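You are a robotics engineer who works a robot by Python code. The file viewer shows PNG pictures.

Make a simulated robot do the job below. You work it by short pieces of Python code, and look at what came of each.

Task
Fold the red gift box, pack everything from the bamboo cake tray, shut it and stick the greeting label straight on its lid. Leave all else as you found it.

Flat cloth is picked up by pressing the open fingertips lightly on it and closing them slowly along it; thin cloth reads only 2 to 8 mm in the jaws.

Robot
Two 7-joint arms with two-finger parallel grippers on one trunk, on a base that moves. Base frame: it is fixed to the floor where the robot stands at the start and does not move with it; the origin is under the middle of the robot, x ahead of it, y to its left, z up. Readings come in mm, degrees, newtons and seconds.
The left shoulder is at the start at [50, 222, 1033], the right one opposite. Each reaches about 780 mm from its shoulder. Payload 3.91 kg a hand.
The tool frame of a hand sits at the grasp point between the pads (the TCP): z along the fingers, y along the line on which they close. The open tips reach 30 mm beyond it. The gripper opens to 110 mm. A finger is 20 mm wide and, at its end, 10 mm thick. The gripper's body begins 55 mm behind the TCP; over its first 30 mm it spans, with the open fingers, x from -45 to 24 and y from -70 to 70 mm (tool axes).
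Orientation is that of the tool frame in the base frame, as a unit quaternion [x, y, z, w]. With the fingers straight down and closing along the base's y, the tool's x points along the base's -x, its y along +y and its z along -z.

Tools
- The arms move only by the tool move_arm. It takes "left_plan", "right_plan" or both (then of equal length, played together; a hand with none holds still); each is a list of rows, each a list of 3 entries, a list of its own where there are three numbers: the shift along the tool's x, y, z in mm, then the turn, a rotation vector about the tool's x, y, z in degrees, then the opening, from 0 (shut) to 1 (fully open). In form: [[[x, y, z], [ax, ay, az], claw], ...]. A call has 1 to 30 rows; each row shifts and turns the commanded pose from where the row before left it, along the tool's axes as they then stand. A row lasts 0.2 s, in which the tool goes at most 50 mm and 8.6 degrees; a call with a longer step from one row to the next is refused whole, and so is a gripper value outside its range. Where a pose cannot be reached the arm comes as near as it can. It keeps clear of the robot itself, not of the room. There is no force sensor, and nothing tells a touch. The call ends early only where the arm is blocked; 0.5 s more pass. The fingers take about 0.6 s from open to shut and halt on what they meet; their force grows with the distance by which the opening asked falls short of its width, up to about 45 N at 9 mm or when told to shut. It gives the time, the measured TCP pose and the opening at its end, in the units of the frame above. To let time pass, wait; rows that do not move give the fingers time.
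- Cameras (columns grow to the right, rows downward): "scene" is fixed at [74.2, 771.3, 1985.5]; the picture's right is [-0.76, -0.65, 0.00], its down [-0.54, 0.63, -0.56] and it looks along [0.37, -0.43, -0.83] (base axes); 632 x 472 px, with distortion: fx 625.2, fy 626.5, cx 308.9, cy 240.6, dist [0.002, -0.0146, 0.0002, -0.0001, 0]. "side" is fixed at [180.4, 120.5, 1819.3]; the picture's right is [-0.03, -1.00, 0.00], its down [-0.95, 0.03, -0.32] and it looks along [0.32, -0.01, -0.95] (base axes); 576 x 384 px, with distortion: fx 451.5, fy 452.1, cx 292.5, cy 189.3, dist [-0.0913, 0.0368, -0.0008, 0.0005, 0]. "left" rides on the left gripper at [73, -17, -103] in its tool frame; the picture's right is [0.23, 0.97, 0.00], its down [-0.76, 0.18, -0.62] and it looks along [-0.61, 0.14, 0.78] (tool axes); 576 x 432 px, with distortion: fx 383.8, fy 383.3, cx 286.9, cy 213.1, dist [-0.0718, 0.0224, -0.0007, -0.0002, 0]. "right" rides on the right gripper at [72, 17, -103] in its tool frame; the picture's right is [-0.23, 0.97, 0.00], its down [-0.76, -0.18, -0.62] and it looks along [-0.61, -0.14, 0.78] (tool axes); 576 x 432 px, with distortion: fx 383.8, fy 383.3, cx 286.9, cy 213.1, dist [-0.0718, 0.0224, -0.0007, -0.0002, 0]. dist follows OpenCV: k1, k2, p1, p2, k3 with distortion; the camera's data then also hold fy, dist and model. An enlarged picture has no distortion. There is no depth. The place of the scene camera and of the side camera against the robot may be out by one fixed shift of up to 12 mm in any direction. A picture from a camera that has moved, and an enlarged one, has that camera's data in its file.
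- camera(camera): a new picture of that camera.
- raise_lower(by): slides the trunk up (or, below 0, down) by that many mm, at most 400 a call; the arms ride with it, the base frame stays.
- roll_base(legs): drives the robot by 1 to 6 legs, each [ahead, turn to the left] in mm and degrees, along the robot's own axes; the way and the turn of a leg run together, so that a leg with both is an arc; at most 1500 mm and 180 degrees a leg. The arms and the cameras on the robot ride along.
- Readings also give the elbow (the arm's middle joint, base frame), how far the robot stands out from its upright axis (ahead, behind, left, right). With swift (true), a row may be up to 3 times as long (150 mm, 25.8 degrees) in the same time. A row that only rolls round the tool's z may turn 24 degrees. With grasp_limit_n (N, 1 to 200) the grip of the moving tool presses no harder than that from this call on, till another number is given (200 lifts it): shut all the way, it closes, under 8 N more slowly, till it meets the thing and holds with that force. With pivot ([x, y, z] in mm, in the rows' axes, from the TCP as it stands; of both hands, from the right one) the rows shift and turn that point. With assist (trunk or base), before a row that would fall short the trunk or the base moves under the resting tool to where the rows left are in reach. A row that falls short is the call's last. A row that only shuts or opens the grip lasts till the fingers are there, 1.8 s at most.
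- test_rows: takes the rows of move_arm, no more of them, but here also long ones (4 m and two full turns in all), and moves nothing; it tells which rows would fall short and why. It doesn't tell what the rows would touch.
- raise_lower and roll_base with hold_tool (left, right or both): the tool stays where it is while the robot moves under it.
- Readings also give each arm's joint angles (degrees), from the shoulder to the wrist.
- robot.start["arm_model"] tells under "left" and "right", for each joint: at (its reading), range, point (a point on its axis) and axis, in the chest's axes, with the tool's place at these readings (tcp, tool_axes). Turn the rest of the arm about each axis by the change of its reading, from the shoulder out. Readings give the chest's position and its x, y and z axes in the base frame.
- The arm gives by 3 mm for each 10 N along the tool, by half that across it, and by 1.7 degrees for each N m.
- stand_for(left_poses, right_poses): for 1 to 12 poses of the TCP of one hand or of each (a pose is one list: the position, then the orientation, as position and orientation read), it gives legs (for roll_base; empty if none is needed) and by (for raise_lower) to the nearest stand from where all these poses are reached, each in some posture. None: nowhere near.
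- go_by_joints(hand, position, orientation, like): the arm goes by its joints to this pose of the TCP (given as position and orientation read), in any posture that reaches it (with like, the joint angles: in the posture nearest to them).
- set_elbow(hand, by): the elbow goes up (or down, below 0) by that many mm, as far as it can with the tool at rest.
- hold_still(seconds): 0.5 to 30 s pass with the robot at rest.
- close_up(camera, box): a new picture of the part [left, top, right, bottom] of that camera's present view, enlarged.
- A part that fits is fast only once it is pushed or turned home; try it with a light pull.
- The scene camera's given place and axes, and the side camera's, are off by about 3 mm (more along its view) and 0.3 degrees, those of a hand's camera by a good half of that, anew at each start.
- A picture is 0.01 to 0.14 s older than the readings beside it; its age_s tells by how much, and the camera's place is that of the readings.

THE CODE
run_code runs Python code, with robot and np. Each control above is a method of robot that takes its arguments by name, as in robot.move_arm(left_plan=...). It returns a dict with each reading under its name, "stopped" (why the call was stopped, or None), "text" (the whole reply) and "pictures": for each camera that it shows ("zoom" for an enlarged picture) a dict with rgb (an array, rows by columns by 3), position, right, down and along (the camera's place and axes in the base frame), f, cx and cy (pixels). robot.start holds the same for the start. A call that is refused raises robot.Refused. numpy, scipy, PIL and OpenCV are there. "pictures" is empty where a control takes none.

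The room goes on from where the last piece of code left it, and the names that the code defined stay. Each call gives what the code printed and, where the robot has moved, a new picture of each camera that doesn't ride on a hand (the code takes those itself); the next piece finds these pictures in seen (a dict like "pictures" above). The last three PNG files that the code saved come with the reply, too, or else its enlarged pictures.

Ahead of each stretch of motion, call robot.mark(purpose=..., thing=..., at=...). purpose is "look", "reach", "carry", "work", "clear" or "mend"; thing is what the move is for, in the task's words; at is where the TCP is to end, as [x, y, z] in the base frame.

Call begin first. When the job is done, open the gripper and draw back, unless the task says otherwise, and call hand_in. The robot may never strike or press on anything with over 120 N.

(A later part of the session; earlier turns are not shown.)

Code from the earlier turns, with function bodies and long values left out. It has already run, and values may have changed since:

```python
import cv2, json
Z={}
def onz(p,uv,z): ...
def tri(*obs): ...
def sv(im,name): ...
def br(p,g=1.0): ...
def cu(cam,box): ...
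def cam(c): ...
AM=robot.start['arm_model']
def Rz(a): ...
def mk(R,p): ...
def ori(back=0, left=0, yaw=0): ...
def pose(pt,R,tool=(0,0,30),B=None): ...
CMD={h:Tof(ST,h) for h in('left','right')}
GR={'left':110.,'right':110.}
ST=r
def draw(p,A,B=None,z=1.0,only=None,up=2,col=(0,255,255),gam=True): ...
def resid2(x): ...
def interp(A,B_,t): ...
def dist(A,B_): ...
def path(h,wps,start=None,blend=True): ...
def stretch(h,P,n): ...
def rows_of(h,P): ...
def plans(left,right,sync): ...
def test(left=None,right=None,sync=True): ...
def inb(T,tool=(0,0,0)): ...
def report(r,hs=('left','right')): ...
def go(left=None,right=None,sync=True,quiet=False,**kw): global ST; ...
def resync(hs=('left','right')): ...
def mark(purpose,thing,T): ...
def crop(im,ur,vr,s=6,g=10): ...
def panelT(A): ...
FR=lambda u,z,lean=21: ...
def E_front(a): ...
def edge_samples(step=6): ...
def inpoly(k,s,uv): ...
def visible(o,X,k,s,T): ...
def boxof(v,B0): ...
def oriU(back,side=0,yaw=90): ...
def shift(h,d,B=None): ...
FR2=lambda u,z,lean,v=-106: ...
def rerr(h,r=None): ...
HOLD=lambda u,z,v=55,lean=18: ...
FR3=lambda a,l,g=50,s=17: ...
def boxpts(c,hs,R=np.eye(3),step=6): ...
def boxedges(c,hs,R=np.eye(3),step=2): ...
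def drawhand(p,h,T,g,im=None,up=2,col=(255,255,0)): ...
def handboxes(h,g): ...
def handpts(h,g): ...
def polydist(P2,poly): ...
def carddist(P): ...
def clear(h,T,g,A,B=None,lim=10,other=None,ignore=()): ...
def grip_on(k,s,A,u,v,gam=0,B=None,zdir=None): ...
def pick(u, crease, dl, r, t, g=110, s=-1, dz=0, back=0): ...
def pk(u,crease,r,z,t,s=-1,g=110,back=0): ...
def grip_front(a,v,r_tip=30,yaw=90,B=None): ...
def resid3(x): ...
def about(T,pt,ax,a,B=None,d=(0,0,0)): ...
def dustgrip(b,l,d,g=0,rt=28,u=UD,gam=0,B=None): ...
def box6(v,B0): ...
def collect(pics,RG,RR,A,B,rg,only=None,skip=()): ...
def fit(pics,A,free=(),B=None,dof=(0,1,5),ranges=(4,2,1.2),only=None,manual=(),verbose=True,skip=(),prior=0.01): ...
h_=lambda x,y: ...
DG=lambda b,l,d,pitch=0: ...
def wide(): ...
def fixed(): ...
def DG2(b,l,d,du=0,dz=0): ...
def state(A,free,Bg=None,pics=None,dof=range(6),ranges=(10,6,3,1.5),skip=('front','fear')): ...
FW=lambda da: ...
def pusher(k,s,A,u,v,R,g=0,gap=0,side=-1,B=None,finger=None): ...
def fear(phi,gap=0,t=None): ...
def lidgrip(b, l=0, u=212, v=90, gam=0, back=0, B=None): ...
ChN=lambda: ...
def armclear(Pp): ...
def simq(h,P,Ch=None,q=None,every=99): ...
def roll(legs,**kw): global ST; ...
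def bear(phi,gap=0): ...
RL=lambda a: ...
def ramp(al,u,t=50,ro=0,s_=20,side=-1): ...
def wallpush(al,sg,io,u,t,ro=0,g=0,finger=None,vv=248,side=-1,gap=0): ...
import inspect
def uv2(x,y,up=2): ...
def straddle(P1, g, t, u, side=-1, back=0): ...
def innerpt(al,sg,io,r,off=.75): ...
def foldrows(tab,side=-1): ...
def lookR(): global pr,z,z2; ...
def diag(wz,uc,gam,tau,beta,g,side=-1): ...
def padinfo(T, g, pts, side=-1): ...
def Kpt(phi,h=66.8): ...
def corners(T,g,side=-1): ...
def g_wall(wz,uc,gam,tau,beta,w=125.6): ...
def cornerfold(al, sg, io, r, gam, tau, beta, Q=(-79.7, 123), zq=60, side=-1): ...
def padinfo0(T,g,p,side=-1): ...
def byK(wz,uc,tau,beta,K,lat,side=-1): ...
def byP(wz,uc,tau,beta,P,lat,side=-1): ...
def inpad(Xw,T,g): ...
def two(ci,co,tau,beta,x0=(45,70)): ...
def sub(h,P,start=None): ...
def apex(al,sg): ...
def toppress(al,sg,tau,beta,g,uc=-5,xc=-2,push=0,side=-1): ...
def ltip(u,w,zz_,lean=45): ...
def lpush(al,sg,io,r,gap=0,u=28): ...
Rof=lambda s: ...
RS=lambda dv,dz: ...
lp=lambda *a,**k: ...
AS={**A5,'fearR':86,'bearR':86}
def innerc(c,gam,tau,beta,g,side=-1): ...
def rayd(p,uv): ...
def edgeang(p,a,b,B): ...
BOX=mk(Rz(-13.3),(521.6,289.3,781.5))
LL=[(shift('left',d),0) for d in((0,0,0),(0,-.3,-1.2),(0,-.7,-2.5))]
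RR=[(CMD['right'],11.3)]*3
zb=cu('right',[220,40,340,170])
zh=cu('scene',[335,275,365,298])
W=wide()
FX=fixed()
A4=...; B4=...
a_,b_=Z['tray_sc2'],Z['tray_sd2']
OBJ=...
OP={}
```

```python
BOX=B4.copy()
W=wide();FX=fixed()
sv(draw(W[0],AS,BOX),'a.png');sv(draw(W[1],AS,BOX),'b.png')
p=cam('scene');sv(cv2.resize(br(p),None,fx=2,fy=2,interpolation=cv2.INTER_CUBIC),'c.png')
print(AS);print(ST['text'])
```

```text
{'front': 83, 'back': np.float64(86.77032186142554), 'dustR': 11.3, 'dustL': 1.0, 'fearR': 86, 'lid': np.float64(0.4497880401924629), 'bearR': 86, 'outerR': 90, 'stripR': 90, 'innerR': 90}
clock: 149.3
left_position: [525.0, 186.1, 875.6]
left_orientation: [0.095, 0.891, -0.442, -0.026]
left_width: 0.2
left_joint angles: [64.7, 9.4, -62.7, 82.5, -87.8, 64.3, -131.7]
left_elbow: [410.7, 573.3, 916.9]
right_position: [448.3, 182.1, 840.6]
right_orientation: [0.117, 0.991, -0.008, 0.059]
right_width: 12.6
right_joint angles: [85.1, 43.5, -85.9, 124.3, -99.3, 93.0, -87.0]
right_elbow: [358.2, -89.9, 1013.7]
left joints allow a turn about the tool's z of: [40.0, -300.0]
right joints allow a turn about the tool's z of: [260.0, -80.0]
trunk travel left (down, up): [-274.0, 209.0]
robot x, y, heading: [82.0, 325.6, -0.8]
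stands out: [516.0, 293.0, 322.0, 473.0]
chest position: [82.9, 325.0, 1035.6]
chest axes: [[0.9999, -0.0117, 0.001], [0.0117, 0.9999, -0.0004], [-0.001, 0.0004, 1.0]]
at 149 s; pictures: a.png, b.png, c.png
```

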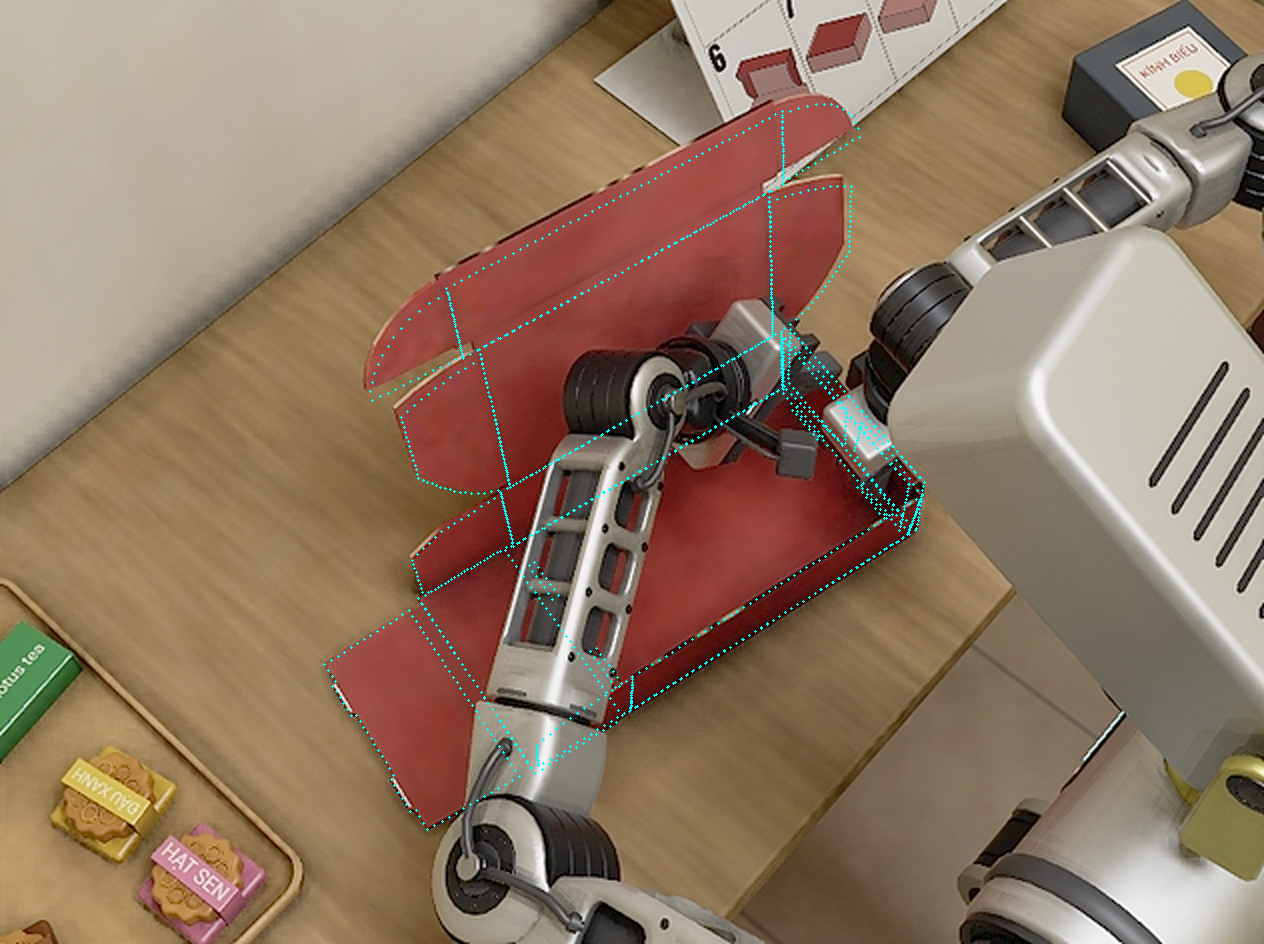

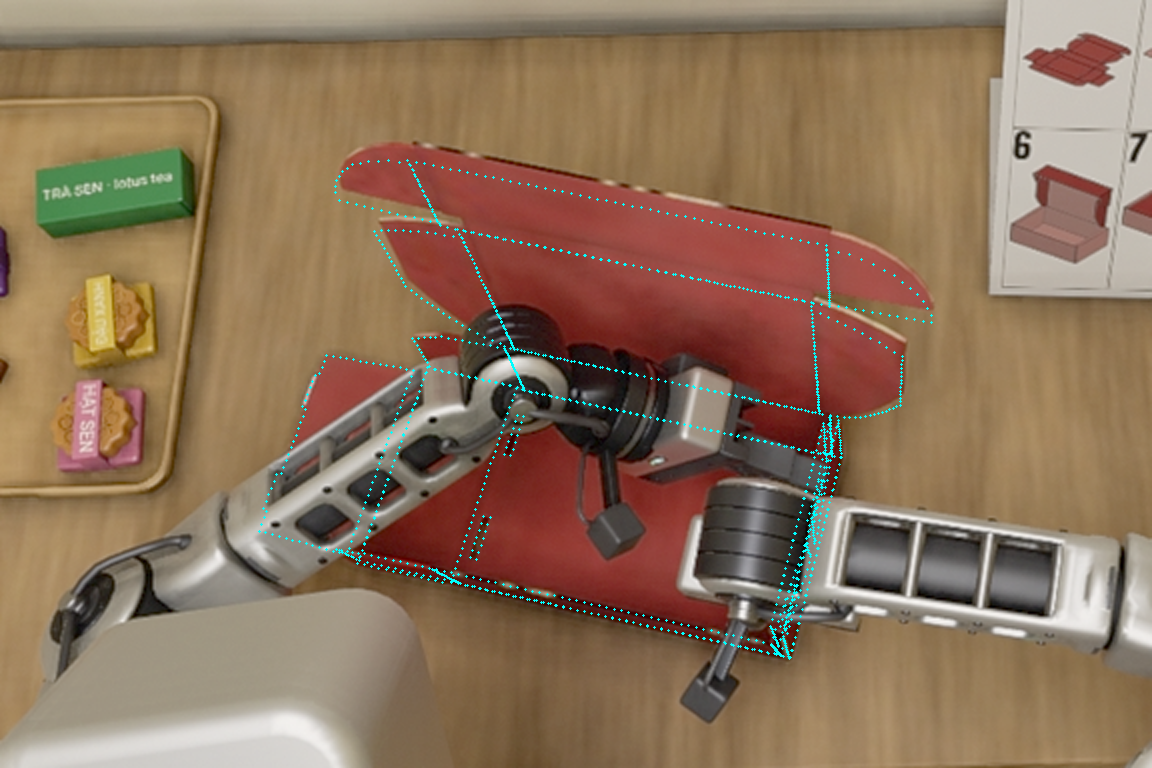

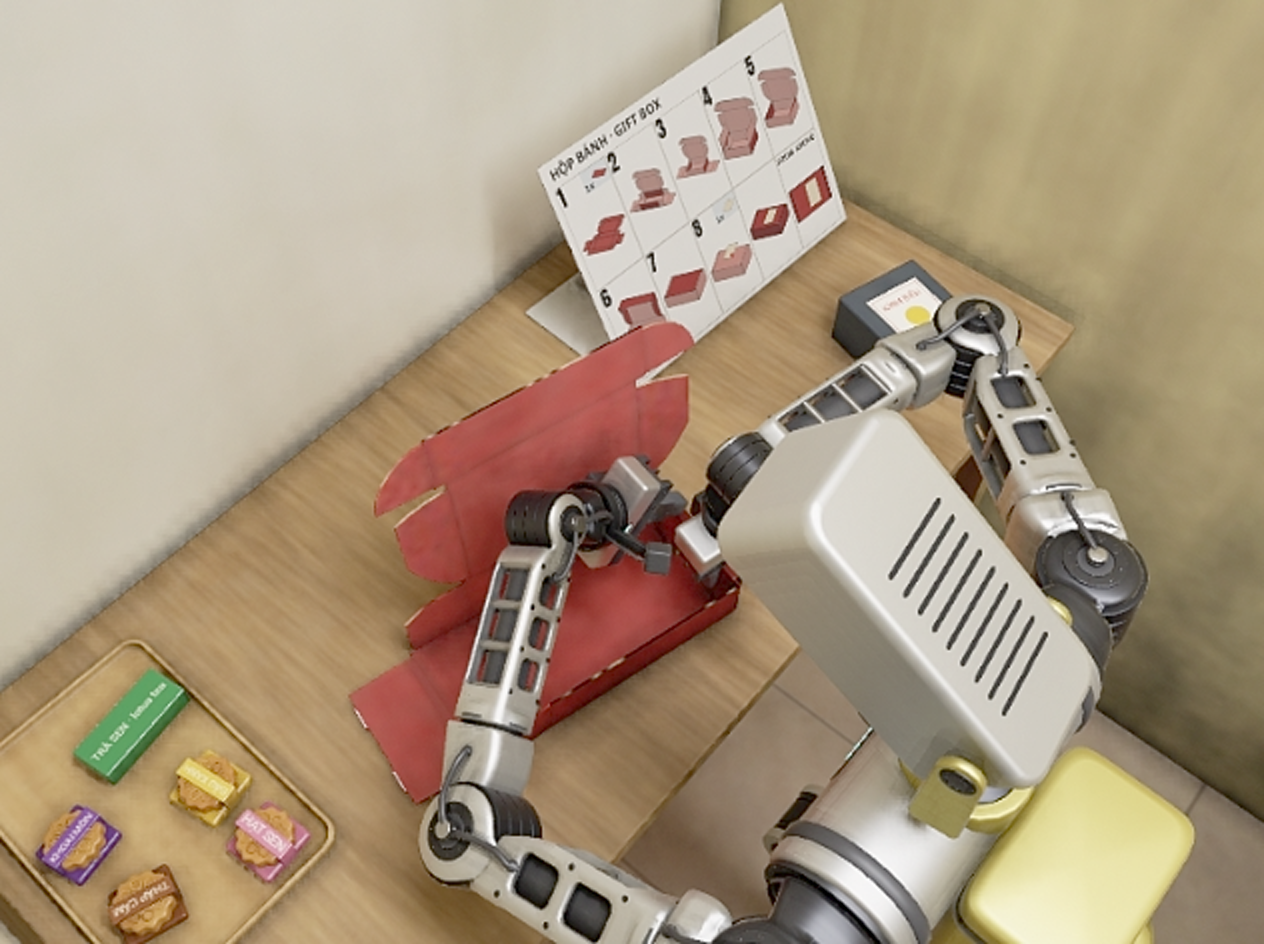

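```python
print(A4); print(Z.keys())
sv(cv2.resize(br(Z['card_sd']),None,fx=2,fy=2,interpolation=cv2.INTER_CUBIC),'a.png')
pr=cam('right');pl=cam('left')
sv(cv2.resize(br(pr),None,fx=2,fy=2,interpolation=cv2.INTER_CUBIC),'b.png');sv(cv2.resize(br(pl),None,fx=2,fy=2,interpolation=cv2.INTER_CUBIC),'c.png')
```

```text
{'front': 83, 'back': np.float64(84.47158101906953), 'dustR': 11.3, 'dustL': 1.0, 'fearR': 86, 'lid': np.float64(0.6048845402104845), 'bearR': 86, 'outerR': 90, 'stripR': 82, 'innerR': 98}
dict_keys(['scene_blank', 'side_blank', 'side_label', 'L0', 'R0', 'scene_tray', 'L1', 'L1st', 'tray_sd', 'tray_sc', 'lab_sd', 'lab_sc', 'lab_r', 'card_sd', 'L2', 'R2', 'tray_sc2', 'tray_sd2', 'tray_sc3', 'tray_sc4'])
at 149 s; pictures: a.png, b.png, c.png
```

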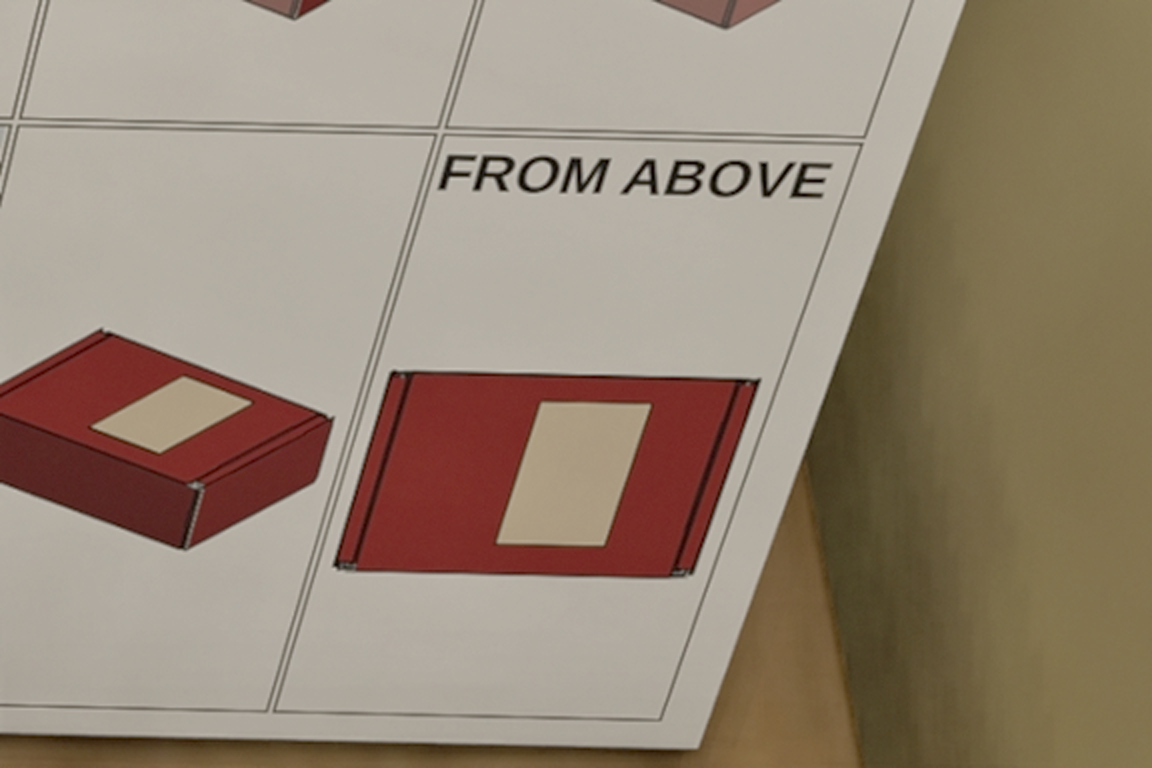

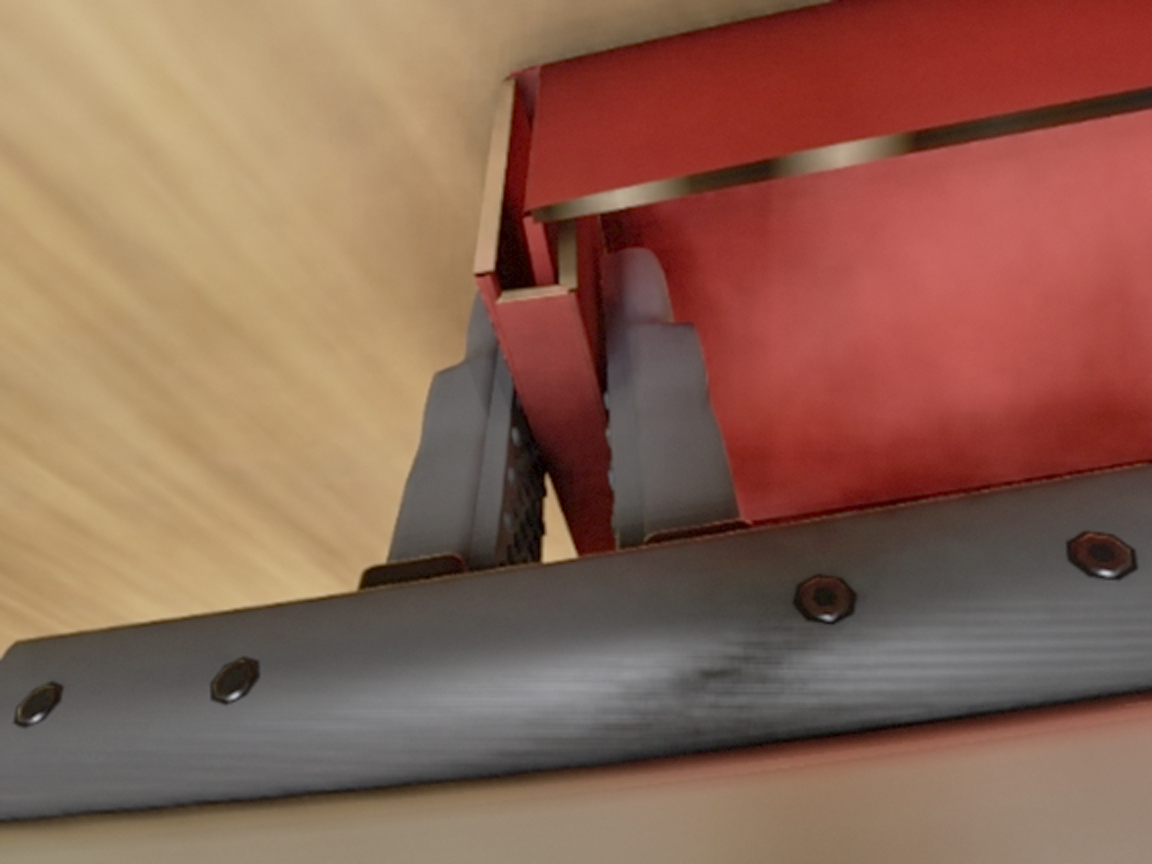

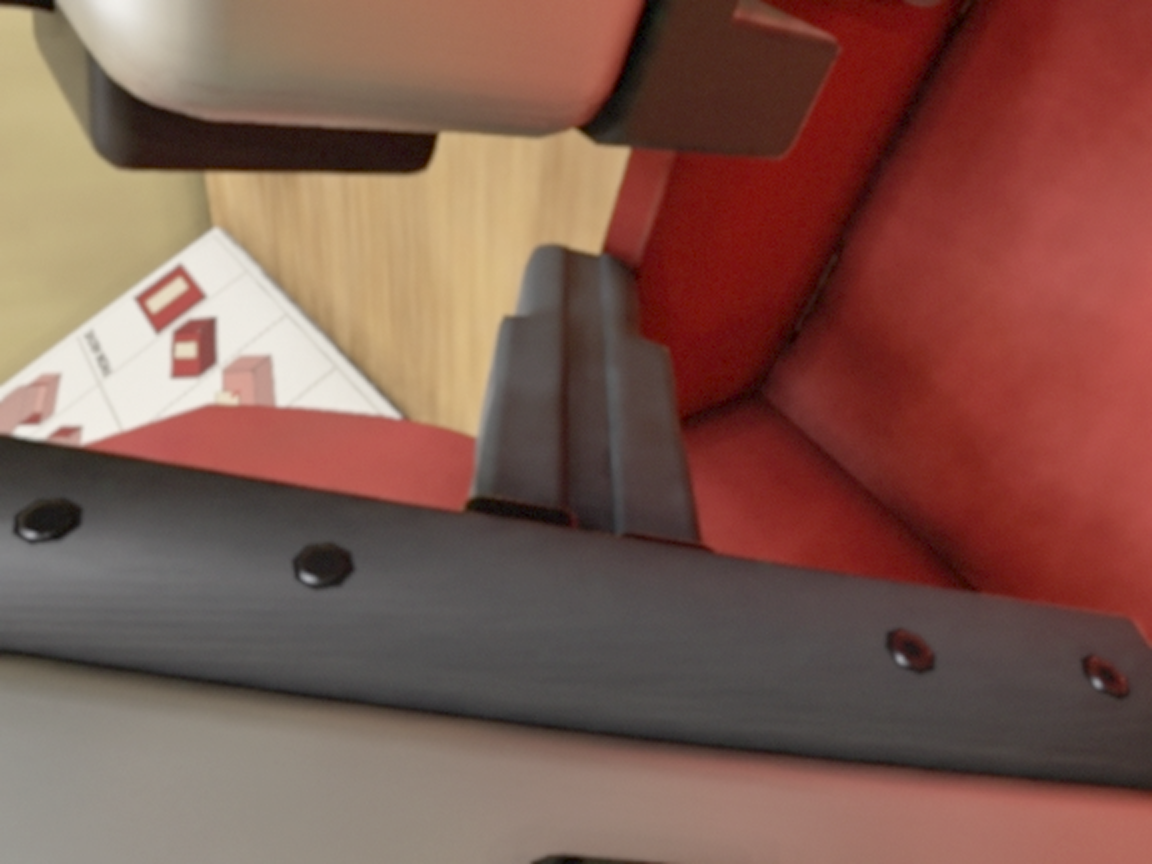

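```python
AS=dict(A4)
def fearL(phi,gap=0,B=None,A=None):
    return pusher('fear',1,{**(A or AS),'fearL':phi},-76.7-36,117.6+52,ori(0,40),gap=gap,B=B)
def bearL(phi,gap=0,B=None,A=None):
    return pusher('bear',1,{**(A or AS),'bearL':phi},76.7+36,117.6+52,ori(np.interp(phi,[20,100],[0,9]),np.interp(phi,[0,90],[55,48])),gap=gap,B=B)
print(AM['left']['range'])
for dyaw in (0,14):
    Bn=about(BOX,(-43,-121,0),(0,0,1),dyaw)
    print('dyaw',dyaw,Bn[:3,3])
    q=ST['left_joint angles']
    P=path('left',[(pose((0,0,110),ori(0,45),B=Bn),0,40),(fearL(0,8,Bn),0,40)])
    q=simq('left',P,q=q)
    q=simq('left',[(fearL(p,0,Bn),0) for p in (0,50,100,155)],q=q,every=1)
    q=simq('left',[(bearL(p,0,Bn),0) for p in (0,50,100,155)],q=q,every=1)
for p in (0,30,60,90,120,140,155):
    print('f',p,inb(fearL(p),(0,0,30)),clear('left',fearL(p),0,{**AS,'fearL':p},lim=8))
for p in (0,30,60,90,120,140,155):
    print('b',p,inb(bearL(p),(0,0,30)),clear('left',bearL(p),0,{**AS,'fearL':85,'bearL':p},lim=8))
```

```text
[[-66.0, 170.0], [-23.0, 147.0], [-147.0, 147.0], [2.0, 144.0], [-164.0, 164.0], [-115.0, 115.0], [-172.0, 172.0]]
dyaw 0 [523.3 288.9 781.6]
   left 8 [  52   59  -52  108  -71   81 -152] err 0 0 elbow [280. 790. 942.]
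   arm clearance {}
   left 0 [  53   57  -52  106  -72   82 -152] err 0 0 elbow [286. 786. 940.]
   left 1 [  58   49  -53   97  -74   85 -152] err 0 0 elbow [321. 758. 935.]
   left 2 [  60   42  -56   95  -77   83 -147] err 0 0 elbow [347. 729. 930.]
   left 3 [  59   40  -57  102  -80   80 -140] err 0 0 elbow [349. 723. 923.]
   arm clearance {}
   left 0 [  61   23  -38   45  -81   96 -170] err 30 10 elbow [388. 647. 912.]
   left 1 [  56   29  -37   66  -82   93 -166] err 0 0 elbow [368. 675. 899.]
   left 2 [  50   32  -38   86  -87   84 -153] err 0 0 elbow [346. 689. 879.]
   left 3 [  52   25  -41   83  -91   82 -150] err 0 0 elbow [363. 660. 879.]
   arm clearance {}
dyaw 14 [495.4 303.  781.8]
   left 8 [  44   76  -51  132  -75   61 -134] err 0 0 elbow [208. 831. 983.]
   arm clearance {'wall': 11}
   left 0 [  44   75  -51  130  -75   62 -134] err 0 0 elbow [214. 829. 978.]
   left 1 [  49   66  -51  122  -77   68 -133] err 0 0 elbow [250. 811. 956.]
   left 2 [  53   56  -54  118  -83   71 -127] err 0 0 elbow [291. 781. 935.]
   left 3 [  54   50  -57  122  -89   69 -117] err 0 0 elbow [309. 762. 925.]
   arm clearance {'wall': 14}
   left 0 [  53   47  -49   80  -66   76 -160] err 0 0 elbow [320. 750. 917.]
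   left 1 [  49   55  -49   98  -70   68 -150] err 0 0 elbow [287. 779. 926.]
   left 2 [  50   55  -53  111  -83   59 -133] err 0 0 elbow [288. 779. 928.]
   left 3 [  54   47  -56  107  -88   59 -129] err 0 0 elbow [320. 748. 916.]
   arm clearance {}
f 0 [-92.4 169.6  35.1] {'tip+1>fearL': 0.0, 'fin+1>fearL': 2.4, 'tip-1>fearL': 0.0, 'fin-1>fearL': 3.5}
f 30 [-66.8 169.3  38.2] {'tip+1>fearL': 4.1, 'tip-1>fearL': 0.0}
f 60 [-42.4 154.   41.2] {'tip+1>fearL': 6.3, 'tip-1>fearL': 0.0}
f 90 [-29.5 125.2  42.8] {'tip+1>fearL': 6.9, 'tip-1>fearL': 0.0}
f 120 [-30.8 101.4  42.7] {'tip+1>fearL': 5.6, 'tip-1>fearL': 0.0}
f 140 [-38.6  85.6  41.7] {'tip+1>fearL': 3.9, 'tip-1>fearL': 0.0}
f 155 [-48.5  75.6  40.5] {'tip+1>fearL': 2.3, 'tip-1>fearL': 0.0}
b 0 [ 91.5 169.6  35.5] {'tip+1>bearL': 0.0, 'fin+1>bearL': 2.5, 'tip-1>bearL': 0.0, 'fin-1>bearL': 2.5}
b 30 [ 65.3 169.   38. ] {'tip+1>bearL': 3.3, 'tip-1>bearL': 0.0}
b 60 [ 41.1 153.6  40.4] {'tip+1>bearL': 5.3, 'tip-1>bearL': 0.0}
b 90 [ 28.4 125.4  41.6] {'tip+1>bearL': 6.0, 'tip-1>bearL': 0.0}
b 120 [30.6 99.8 41.4] {'tip+1>bearL': 4.9, 'tip-1>bearL': 0.0}
b 140 [38.6 84.7 40.6] {'tip+1>bearL': 3.4, 'tip-1>bearL': 0.0}
b 155 [48.3 75.1 39.7] {'tip+1>bearL': 2.0, 'tip-1>bearL': 0.0}
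at 149 s; pictures: none, as the robot has not moved
```

```python
print([ (n,globals()[n].__code__.co_filename) for n in ['fear','ramp','wallpush','straddle','foldrows','innerc','toppress','fearL']])
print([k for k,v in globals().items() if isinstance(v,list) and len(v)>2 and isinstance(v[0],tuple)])
```

```text
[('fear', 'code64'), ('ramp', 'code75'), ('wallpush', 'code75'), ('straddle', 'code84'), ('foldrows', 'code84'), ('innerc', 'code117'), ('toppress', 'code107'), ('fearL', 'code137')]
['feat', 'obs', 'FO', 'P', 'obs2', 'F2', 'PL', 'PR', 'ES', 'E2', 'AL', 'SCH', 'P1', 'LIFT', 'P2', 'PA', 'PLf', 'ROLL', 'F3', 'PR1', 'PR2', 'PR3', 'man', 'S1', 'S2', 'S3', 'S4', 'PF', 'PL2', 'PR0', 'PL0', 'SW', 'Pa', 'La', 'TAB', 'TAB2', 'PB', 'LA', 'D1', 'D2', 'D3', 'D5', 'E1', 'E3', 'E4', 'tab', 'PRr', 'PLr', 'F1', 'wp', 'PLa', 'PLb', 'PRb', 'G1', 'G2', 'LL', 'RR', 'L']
at 149 s; pictures: none, as the robot has not moved
```

```python
print(inb(CMD['right'],(0,0,30)),inb(CMD['left'],(0,0,30)),GR)
BN=mk(Rz(-0.8),(512,258,781.5))
BOX=mk(Rz(-14.28),(523.3,288.9,781.5))
Rl=(np.linalg.inv(BOX)@CMD['left'])[:3,:3]
GRR=np.linalg.inv(BOX)@CMD['right']
loc=path('left',[(pose((27,-104,96),Rl),0,14,10),(pose((10,0,112),ori(0,46)),0,40,50),(pose((-108,172,92),ori(0,40)),0,40,35),(fearL(0,10),0,16)])
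n=len(loc);print(n)
def ease(s): s=np.clip(s,0,1);return s*s*(3-2*s)
Bs=[interp(BOX@mk(np.eye(3),(-43,-121,0)),BN@mk(np.eye(3),(-43,-121,0)),ease((i-1)/(n-4)))@mk(np.eye(3),(43,121,0)) for i in range(n)]
PL=[(CMD['left'],0)]+[(Bs[i]@np.linalg.inv(BOX)@T,g) for i,(T,g) in enumerate(loc)]
PR=[(CMD['right'],6.5)]+[(Bs[i]@GRR,6.5) for i in range(n)]
for i,(T,g) in enumerate(loc):
    c=clear('left',T,g,AS,lim=12,other=('right',CMD['right'],12))
    if c: print(i,c)
print([round(dist(a[0],b[0])[0]) for a,b in zip(PL[:-1],PL[1:])])
qL=simq('left',PL,every=4);qR=simq('right',PR,every=5)
print(test(PL,PR,sync=False))
q=simq('left',[(fearL(p,0,BN),0) for p in (0,50,100,155)],q=qL,every=1)
q=simq('left',[(bearL(p,g_,BN),0) for p,g_ in ((0,15),(50,0),(100,0),(155,0))],q=q,every=1)
q=simq('left',[(pose(p,ori(0,50),B=BN),0) for p in ((30,200,50),(30,295,30),(30,295,12),(30,200,60),(30,110,110))],q=q,every=1)
```

```text
[ -42.7 -120.4   30. ] [  29.9 -125.    69.6] {'left': 0, 'right': 11.3}
14
0 {'tip+1>bearR': 10.3, 'tip+1>outerR': 10.9, 'tip-1>outerR': 11.4, 'tip+1>stripR': 3.4, 'tip-1>stripR': 7.7, 'tip+1>innerR': 2.7, 'tip-1>innerR': 8.4, 'rail>otherhand': 6.3, 'cam>otherhand': 6.2}
11 {'tip+1>fearL': 11.1, 'tip-1>fearL': 11.2}
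12 {'tip+1>fearL': 9.4, 'tip-1>fearL': 9.0}
13 {'tip+1>fearL': 8.6, 'fin+1>fearL': 8.8, 'tip-1>fearL': 7.8, 'fin-1>fearL': 8.8}
[14, 14, 25, 38, 36, 36, 37, 38, 38, 33, 17, 15, 16, 16]
   left 0 [  64    9  -63   82  -88   64 -132] err 0 0 elbow [408. 572. 915.]
   left 4 [  68   20  -59   88  -82   73 -131] err 0 0 elbow [406. 626. 937.]
   left 8 [  62   46  -54  115  -79   75 -123] err 0 0 elbow [338. 745. 942.]
   left 12 [  51   65  -51  132  -79   68 -122] err 0 0 elbow [256. 808. 957.]
   left 14 [  47   65  -53  130  -84   64 -125] err 0 0 elbow [252. 807. 947.]
   arm clearance {'wall': 34}
   right 0 [ 85  43 -86 124 -99  93 -87] err 0 0 elbow [ 356.  -91. 1018.]
   right 5 [ 85  46 -86 124 -99  92 -92] err 0 0 elbow [ 349.  -99. 1018.]
   right 10 [  85   52  -86  124  -99   90 -108] err 0 0 elbow [ 326. -122. 1020.]
   right 14 [  85   53  -86  123  -99   90 -111] err 0 0 elbow [ 322. -125. 1020.]
   arm clearance {}
15 rows: every row is in reach
   left 0 [  48   63  -53  128  -83   65 -126] err 0 0 elbow [258. 803. 945.]
   left 1 [  52   56  -54  119  -83   70 -127] err 0 0 elbow [289. 782. 934.]
   left 2 [  56   46  -57  114  -88   71 -123] err 0 0 elbow [326. 747. 923.]
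   left 3 [  57   41  -60  117  -94   70 -114] err 0 0 elbow [342. 725. 914.]
   arm clearance {}
   left 0 [  57   36  -50   71  -70   76 -160] err 0 0 elbow [355. 708. 913.]
   left 1 [  52   47  -51   95  -75   67 -146] err 0 0 elbow [317. 750. 914.]
   left 2 [  54   46  -56  107  -89   59 -129] err 0 0 elbow [321. 747. 915.]
   left 3 [  57   38  -59  101  -93   59 -126] err 0 0 elbow [349. 713. 909.]
   arm clearance {}
   left 0 [  53   53  -51   96  -69   72 -150] err 0 0 elbow [301. 771. 930.]
   left 1 [  49   60  -47   86  -62   79 -165] err 0 0 elbow [270. 795. 940.]
   left 2 [  47   59  -48   85  -62   78 -167] err 0 0 elbow [269. 793. 934.]
   left 3 [  54   53  -50   96  -68   73 -148] err 0 0 elbow [303. 772. 934.]
   left 4 [  64   42  -54   99  -75   71 -132] err 0 0 elbow [352. 730. 942.]
   arm clearance {}
at 149 s; pictures: scene, side
```

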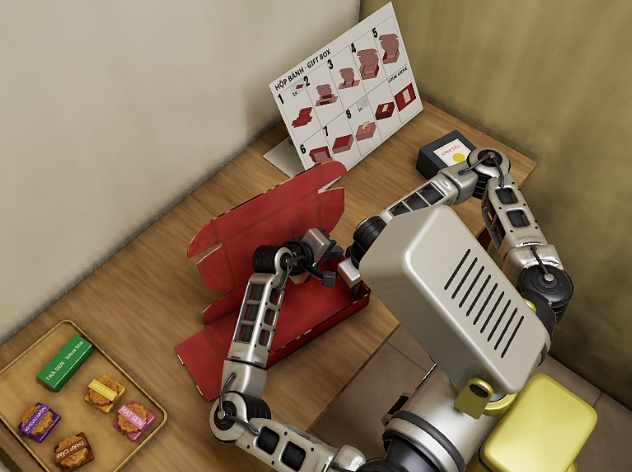

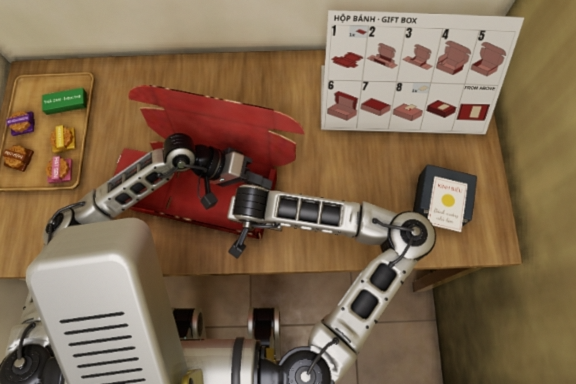

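```python
BN=mk(Rz(-1.5),(512,252,781.5))
Bs=[interp(BOX@mk(np.eye(3),(-43,-121,0)),BN@mk(np.eye(3),(-43,-121,0)),ease((i-1)/(n-4)))@mk(np.eye(3),(43,121,0)) for i in range(n)]
loc=path('left',[(pose((27,-104,96),Rl),0,14,10),(pose((10,0,112),ori(0,46)),0,40,50),(pose((-116,172,92),ori(0,40)),0,40,35),(fearL(0,17),0,17)])
n=len(loc)
Bs=[interp(BOX@mk(np.eye(3),(-43,-121,0)),BN@mk(np.eye(3),(-43,-121,0)),ease((i-1)/(n-4)))@mk(np.eye(3),(43,121,0)) for i in range(n)]
PL=[(CMD['left'],0)]+[(Bs[i]@np.linalg.inv(BOX)@T,g) for i,(T,g) in enumerate(loc)]
PR=[(CMD['right'],6.0)]+[(Bs[i]@GRR,6.0) for i in range(n)]
PL=sub('left',PL);print(len(PL),len(PR))
mark('reach','left front ear of the red gift box',PL[-1][0])
BOX=BN.copy()
go(PL,PR,sync=False)
W=wide();FX=fixed();pl=cam('left')
B4,A4=state(AS,['back','lid','front','outerL'],BOX,W+FX,skip=('innerR','stripR','outerR','fearR','bearR'))
sv(draw(W[0],A4,B4),'a.png');sv(draw(W[1],A4,B4),'b.png');sv(draw(pl,A4,B4),'c.png')
```

```text
15 15
stopped None t 153.0 chest [83.8, 324.2, 1034.1] out [419.0, 293.0, 551.0, 511.0]
  left tip(box) [-108.5  170.9   33.4] meas-cmd(box) [0.8 1.2 0.5] ang 0.6 w 0.2 q [  47   64  -53  131  -84   65 -125] elbow [254.3, 803.0, 945.4]
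  right tip(box) [ -41.  -119.8   29.6] meas-cmd(box) [ 1.5  0.6 -0.4] ang 0.1 w 12.1 q [  85   54  -85  124  -99   90 -111] elbow [318.7, -127.7, 1019.7]
pose [509.4 253.4 782. ] yaw -0.48 pitch 0.2 roll -0.0 {'back': 83.5, 'lid': 1.6, 'front': 83.3, 'outerL': 0.8} n 940 med 0.28 {'frontL': 51, 'frontR': 53, 'bearL': 61, 'dustL': 107, 'dustR': 57, 'tuckL': 80, 'tuckR': 62, 'tearL': 51, 'tearR': 56, 'outerL': 5, 'stripL': 6, 'stripR': 5, 'innerL': 76, 'slot1L': 71, 'slot1R': 5, 'slot2L': 58, 'innerR': 5, 'fearL': 1}
[[-81.6, 123.9, 0.7], [-77.1, -124.0, 0.9], [71.8, 126.7, 0.1], [76.3, -121.3, 0.2]]
at 153 s; pictures: scene, side, a.png, b.png, c.png
```

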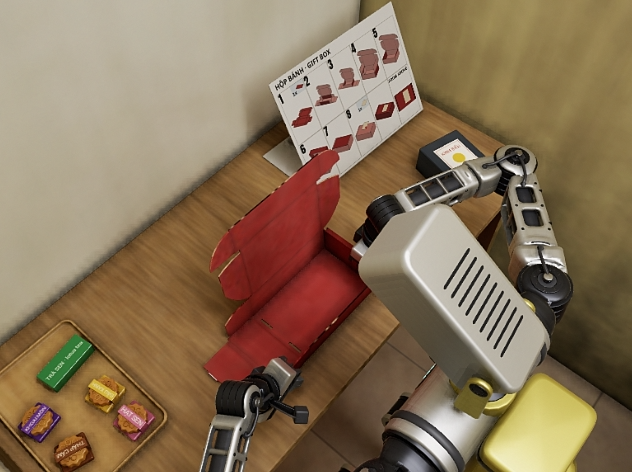

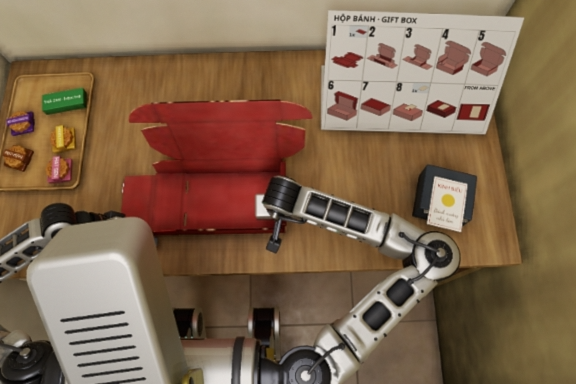

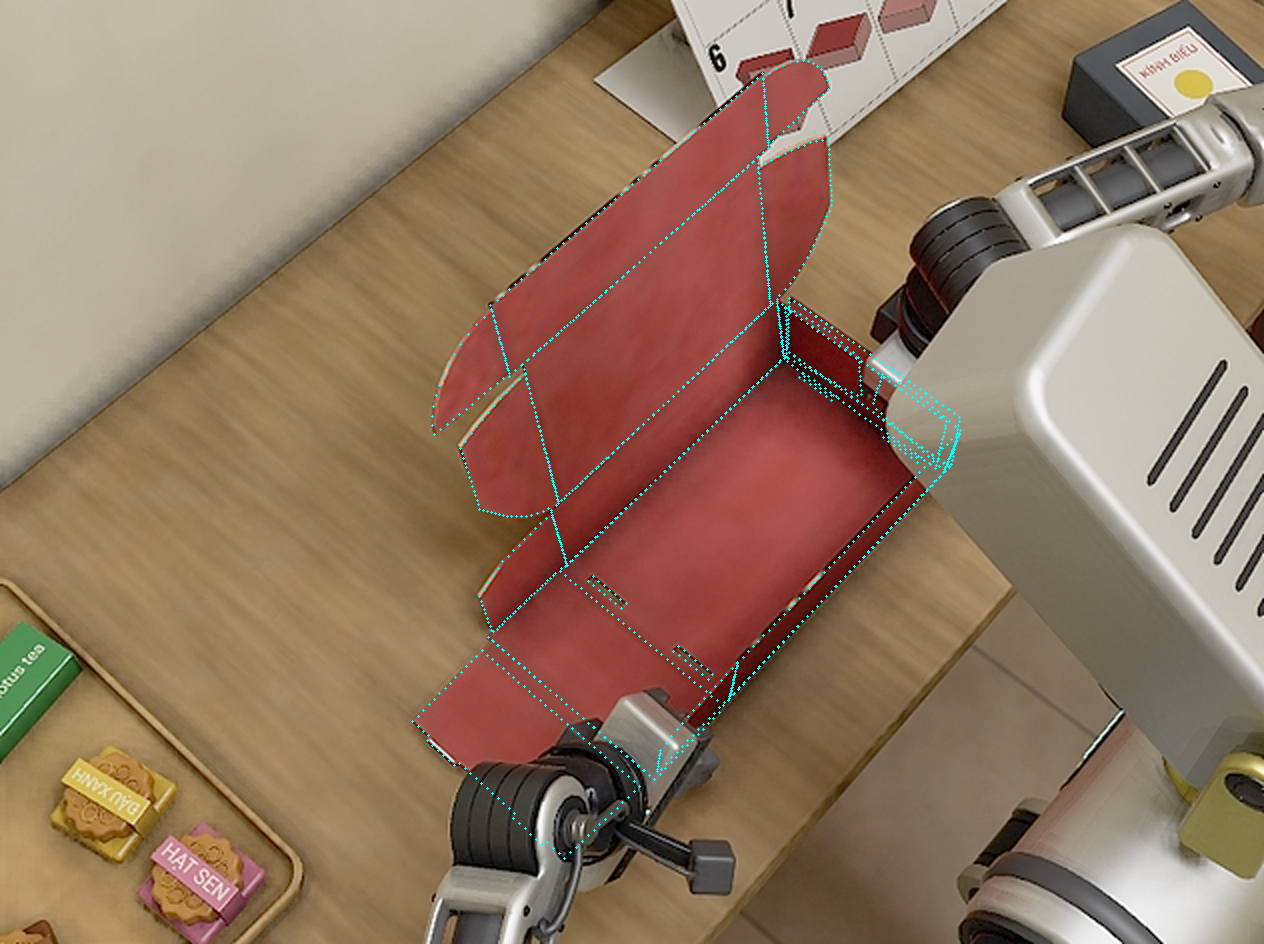

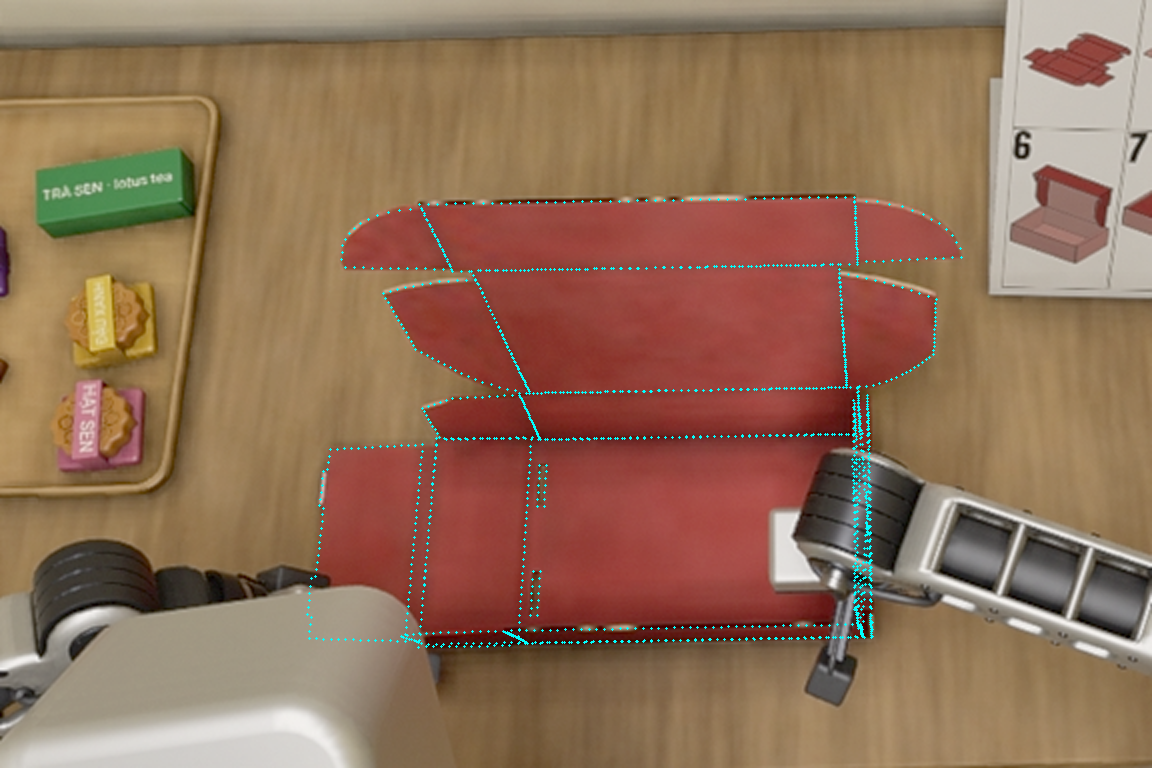

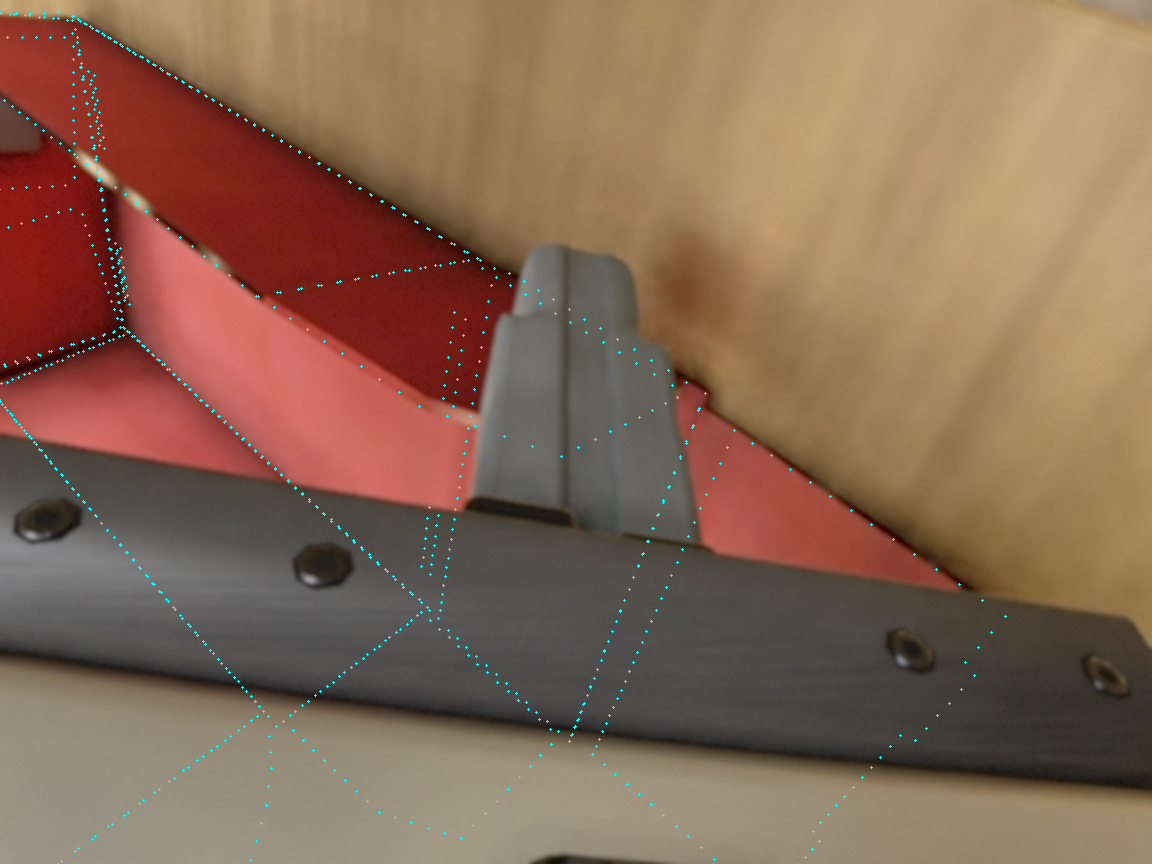

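```python
BOX=mk(Rz(-0.48),(509.4,253.4,781.5));AS.update(front=83.3,back=83.5,lid=1.6)
PHL=[0,14,30,47,64,81,98,114,129,142,151,156]
PF=[(fearL(a),0) for a in PHL]
mark('work','left front ear of the red gift box',PF[-1][0])
go(PF,None,sync=False);print(rerr('left'),rerr('right'))
W=wide();FX=fixed();pl=cam('left');z=cu('scene',[255,310,345,390])
B4,A4=state({**AS,'fearL':152},['back','lid','front'],BOX,W+FX,skip=('innerR','stripR','outerR','fearR','bearR','fearL'))
sv(draw(z,A4,B4),'a.png');sv(draw(cu('side',[120,170,240,260]),A4,B4),'b.png');sv(draw(pl,A4,B4),'c.png')
```

```text
stopped None t 155.8 chest [83.8, 324.2, 1034.1] out [422.0, 293.0, 469.0, 512.0]
  left tip(box) [-47.8  75.8  39.7] meas-cmd(box) [ 1.2  0.7 -0.5] ang 0.2 w 0.2 q [  56   40  -60  118  -95   70 -112] elbow [342.4, 722.7, 910.7]
  right tip(box) [ -40.6 -120.7   29.4] meas-cmd(box) [ 1.4  0.3 -0.6] ang 0.2 w 12.1 q [  85   54  -85  124  -99   90 -111] elbow [318.7, -127.7, 1019.7]
[ 0.1 -0.1 -0.1] [0.1 0.1 0.1]
pose [510.  253.2 781. ] yaw -0.53 pitch -0.2 roll 0.0 {'back': 83.6, 'lid': 0.9, 'front': 83.7} n 940 med 0.29 {'frontL': 64, 'frontR': 52, 'bearL': 63, 'dustL': 110, 'dustR': 54, 'tuckL': 80, 'tuckR': 60, 'tearL': 51, 'tearR': 53, 'outerL': 53, 'stripL': 9, 'stripR': 6, 'innerL': 91, 'slot1R': 5, 'slot2L': 7, 'slot2R': 1, 'slot1L': 32, 'innerR': 3, 'fearL': 2}
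[[-76.0, 123.8, -0.8], [-76.3, -124.2, -0.9], [77.4, 123.7, -0.1], [77.1, -124.3, -0.3]]
at 156 s; pictures: scene, side, a.png, b.png, c.png
```

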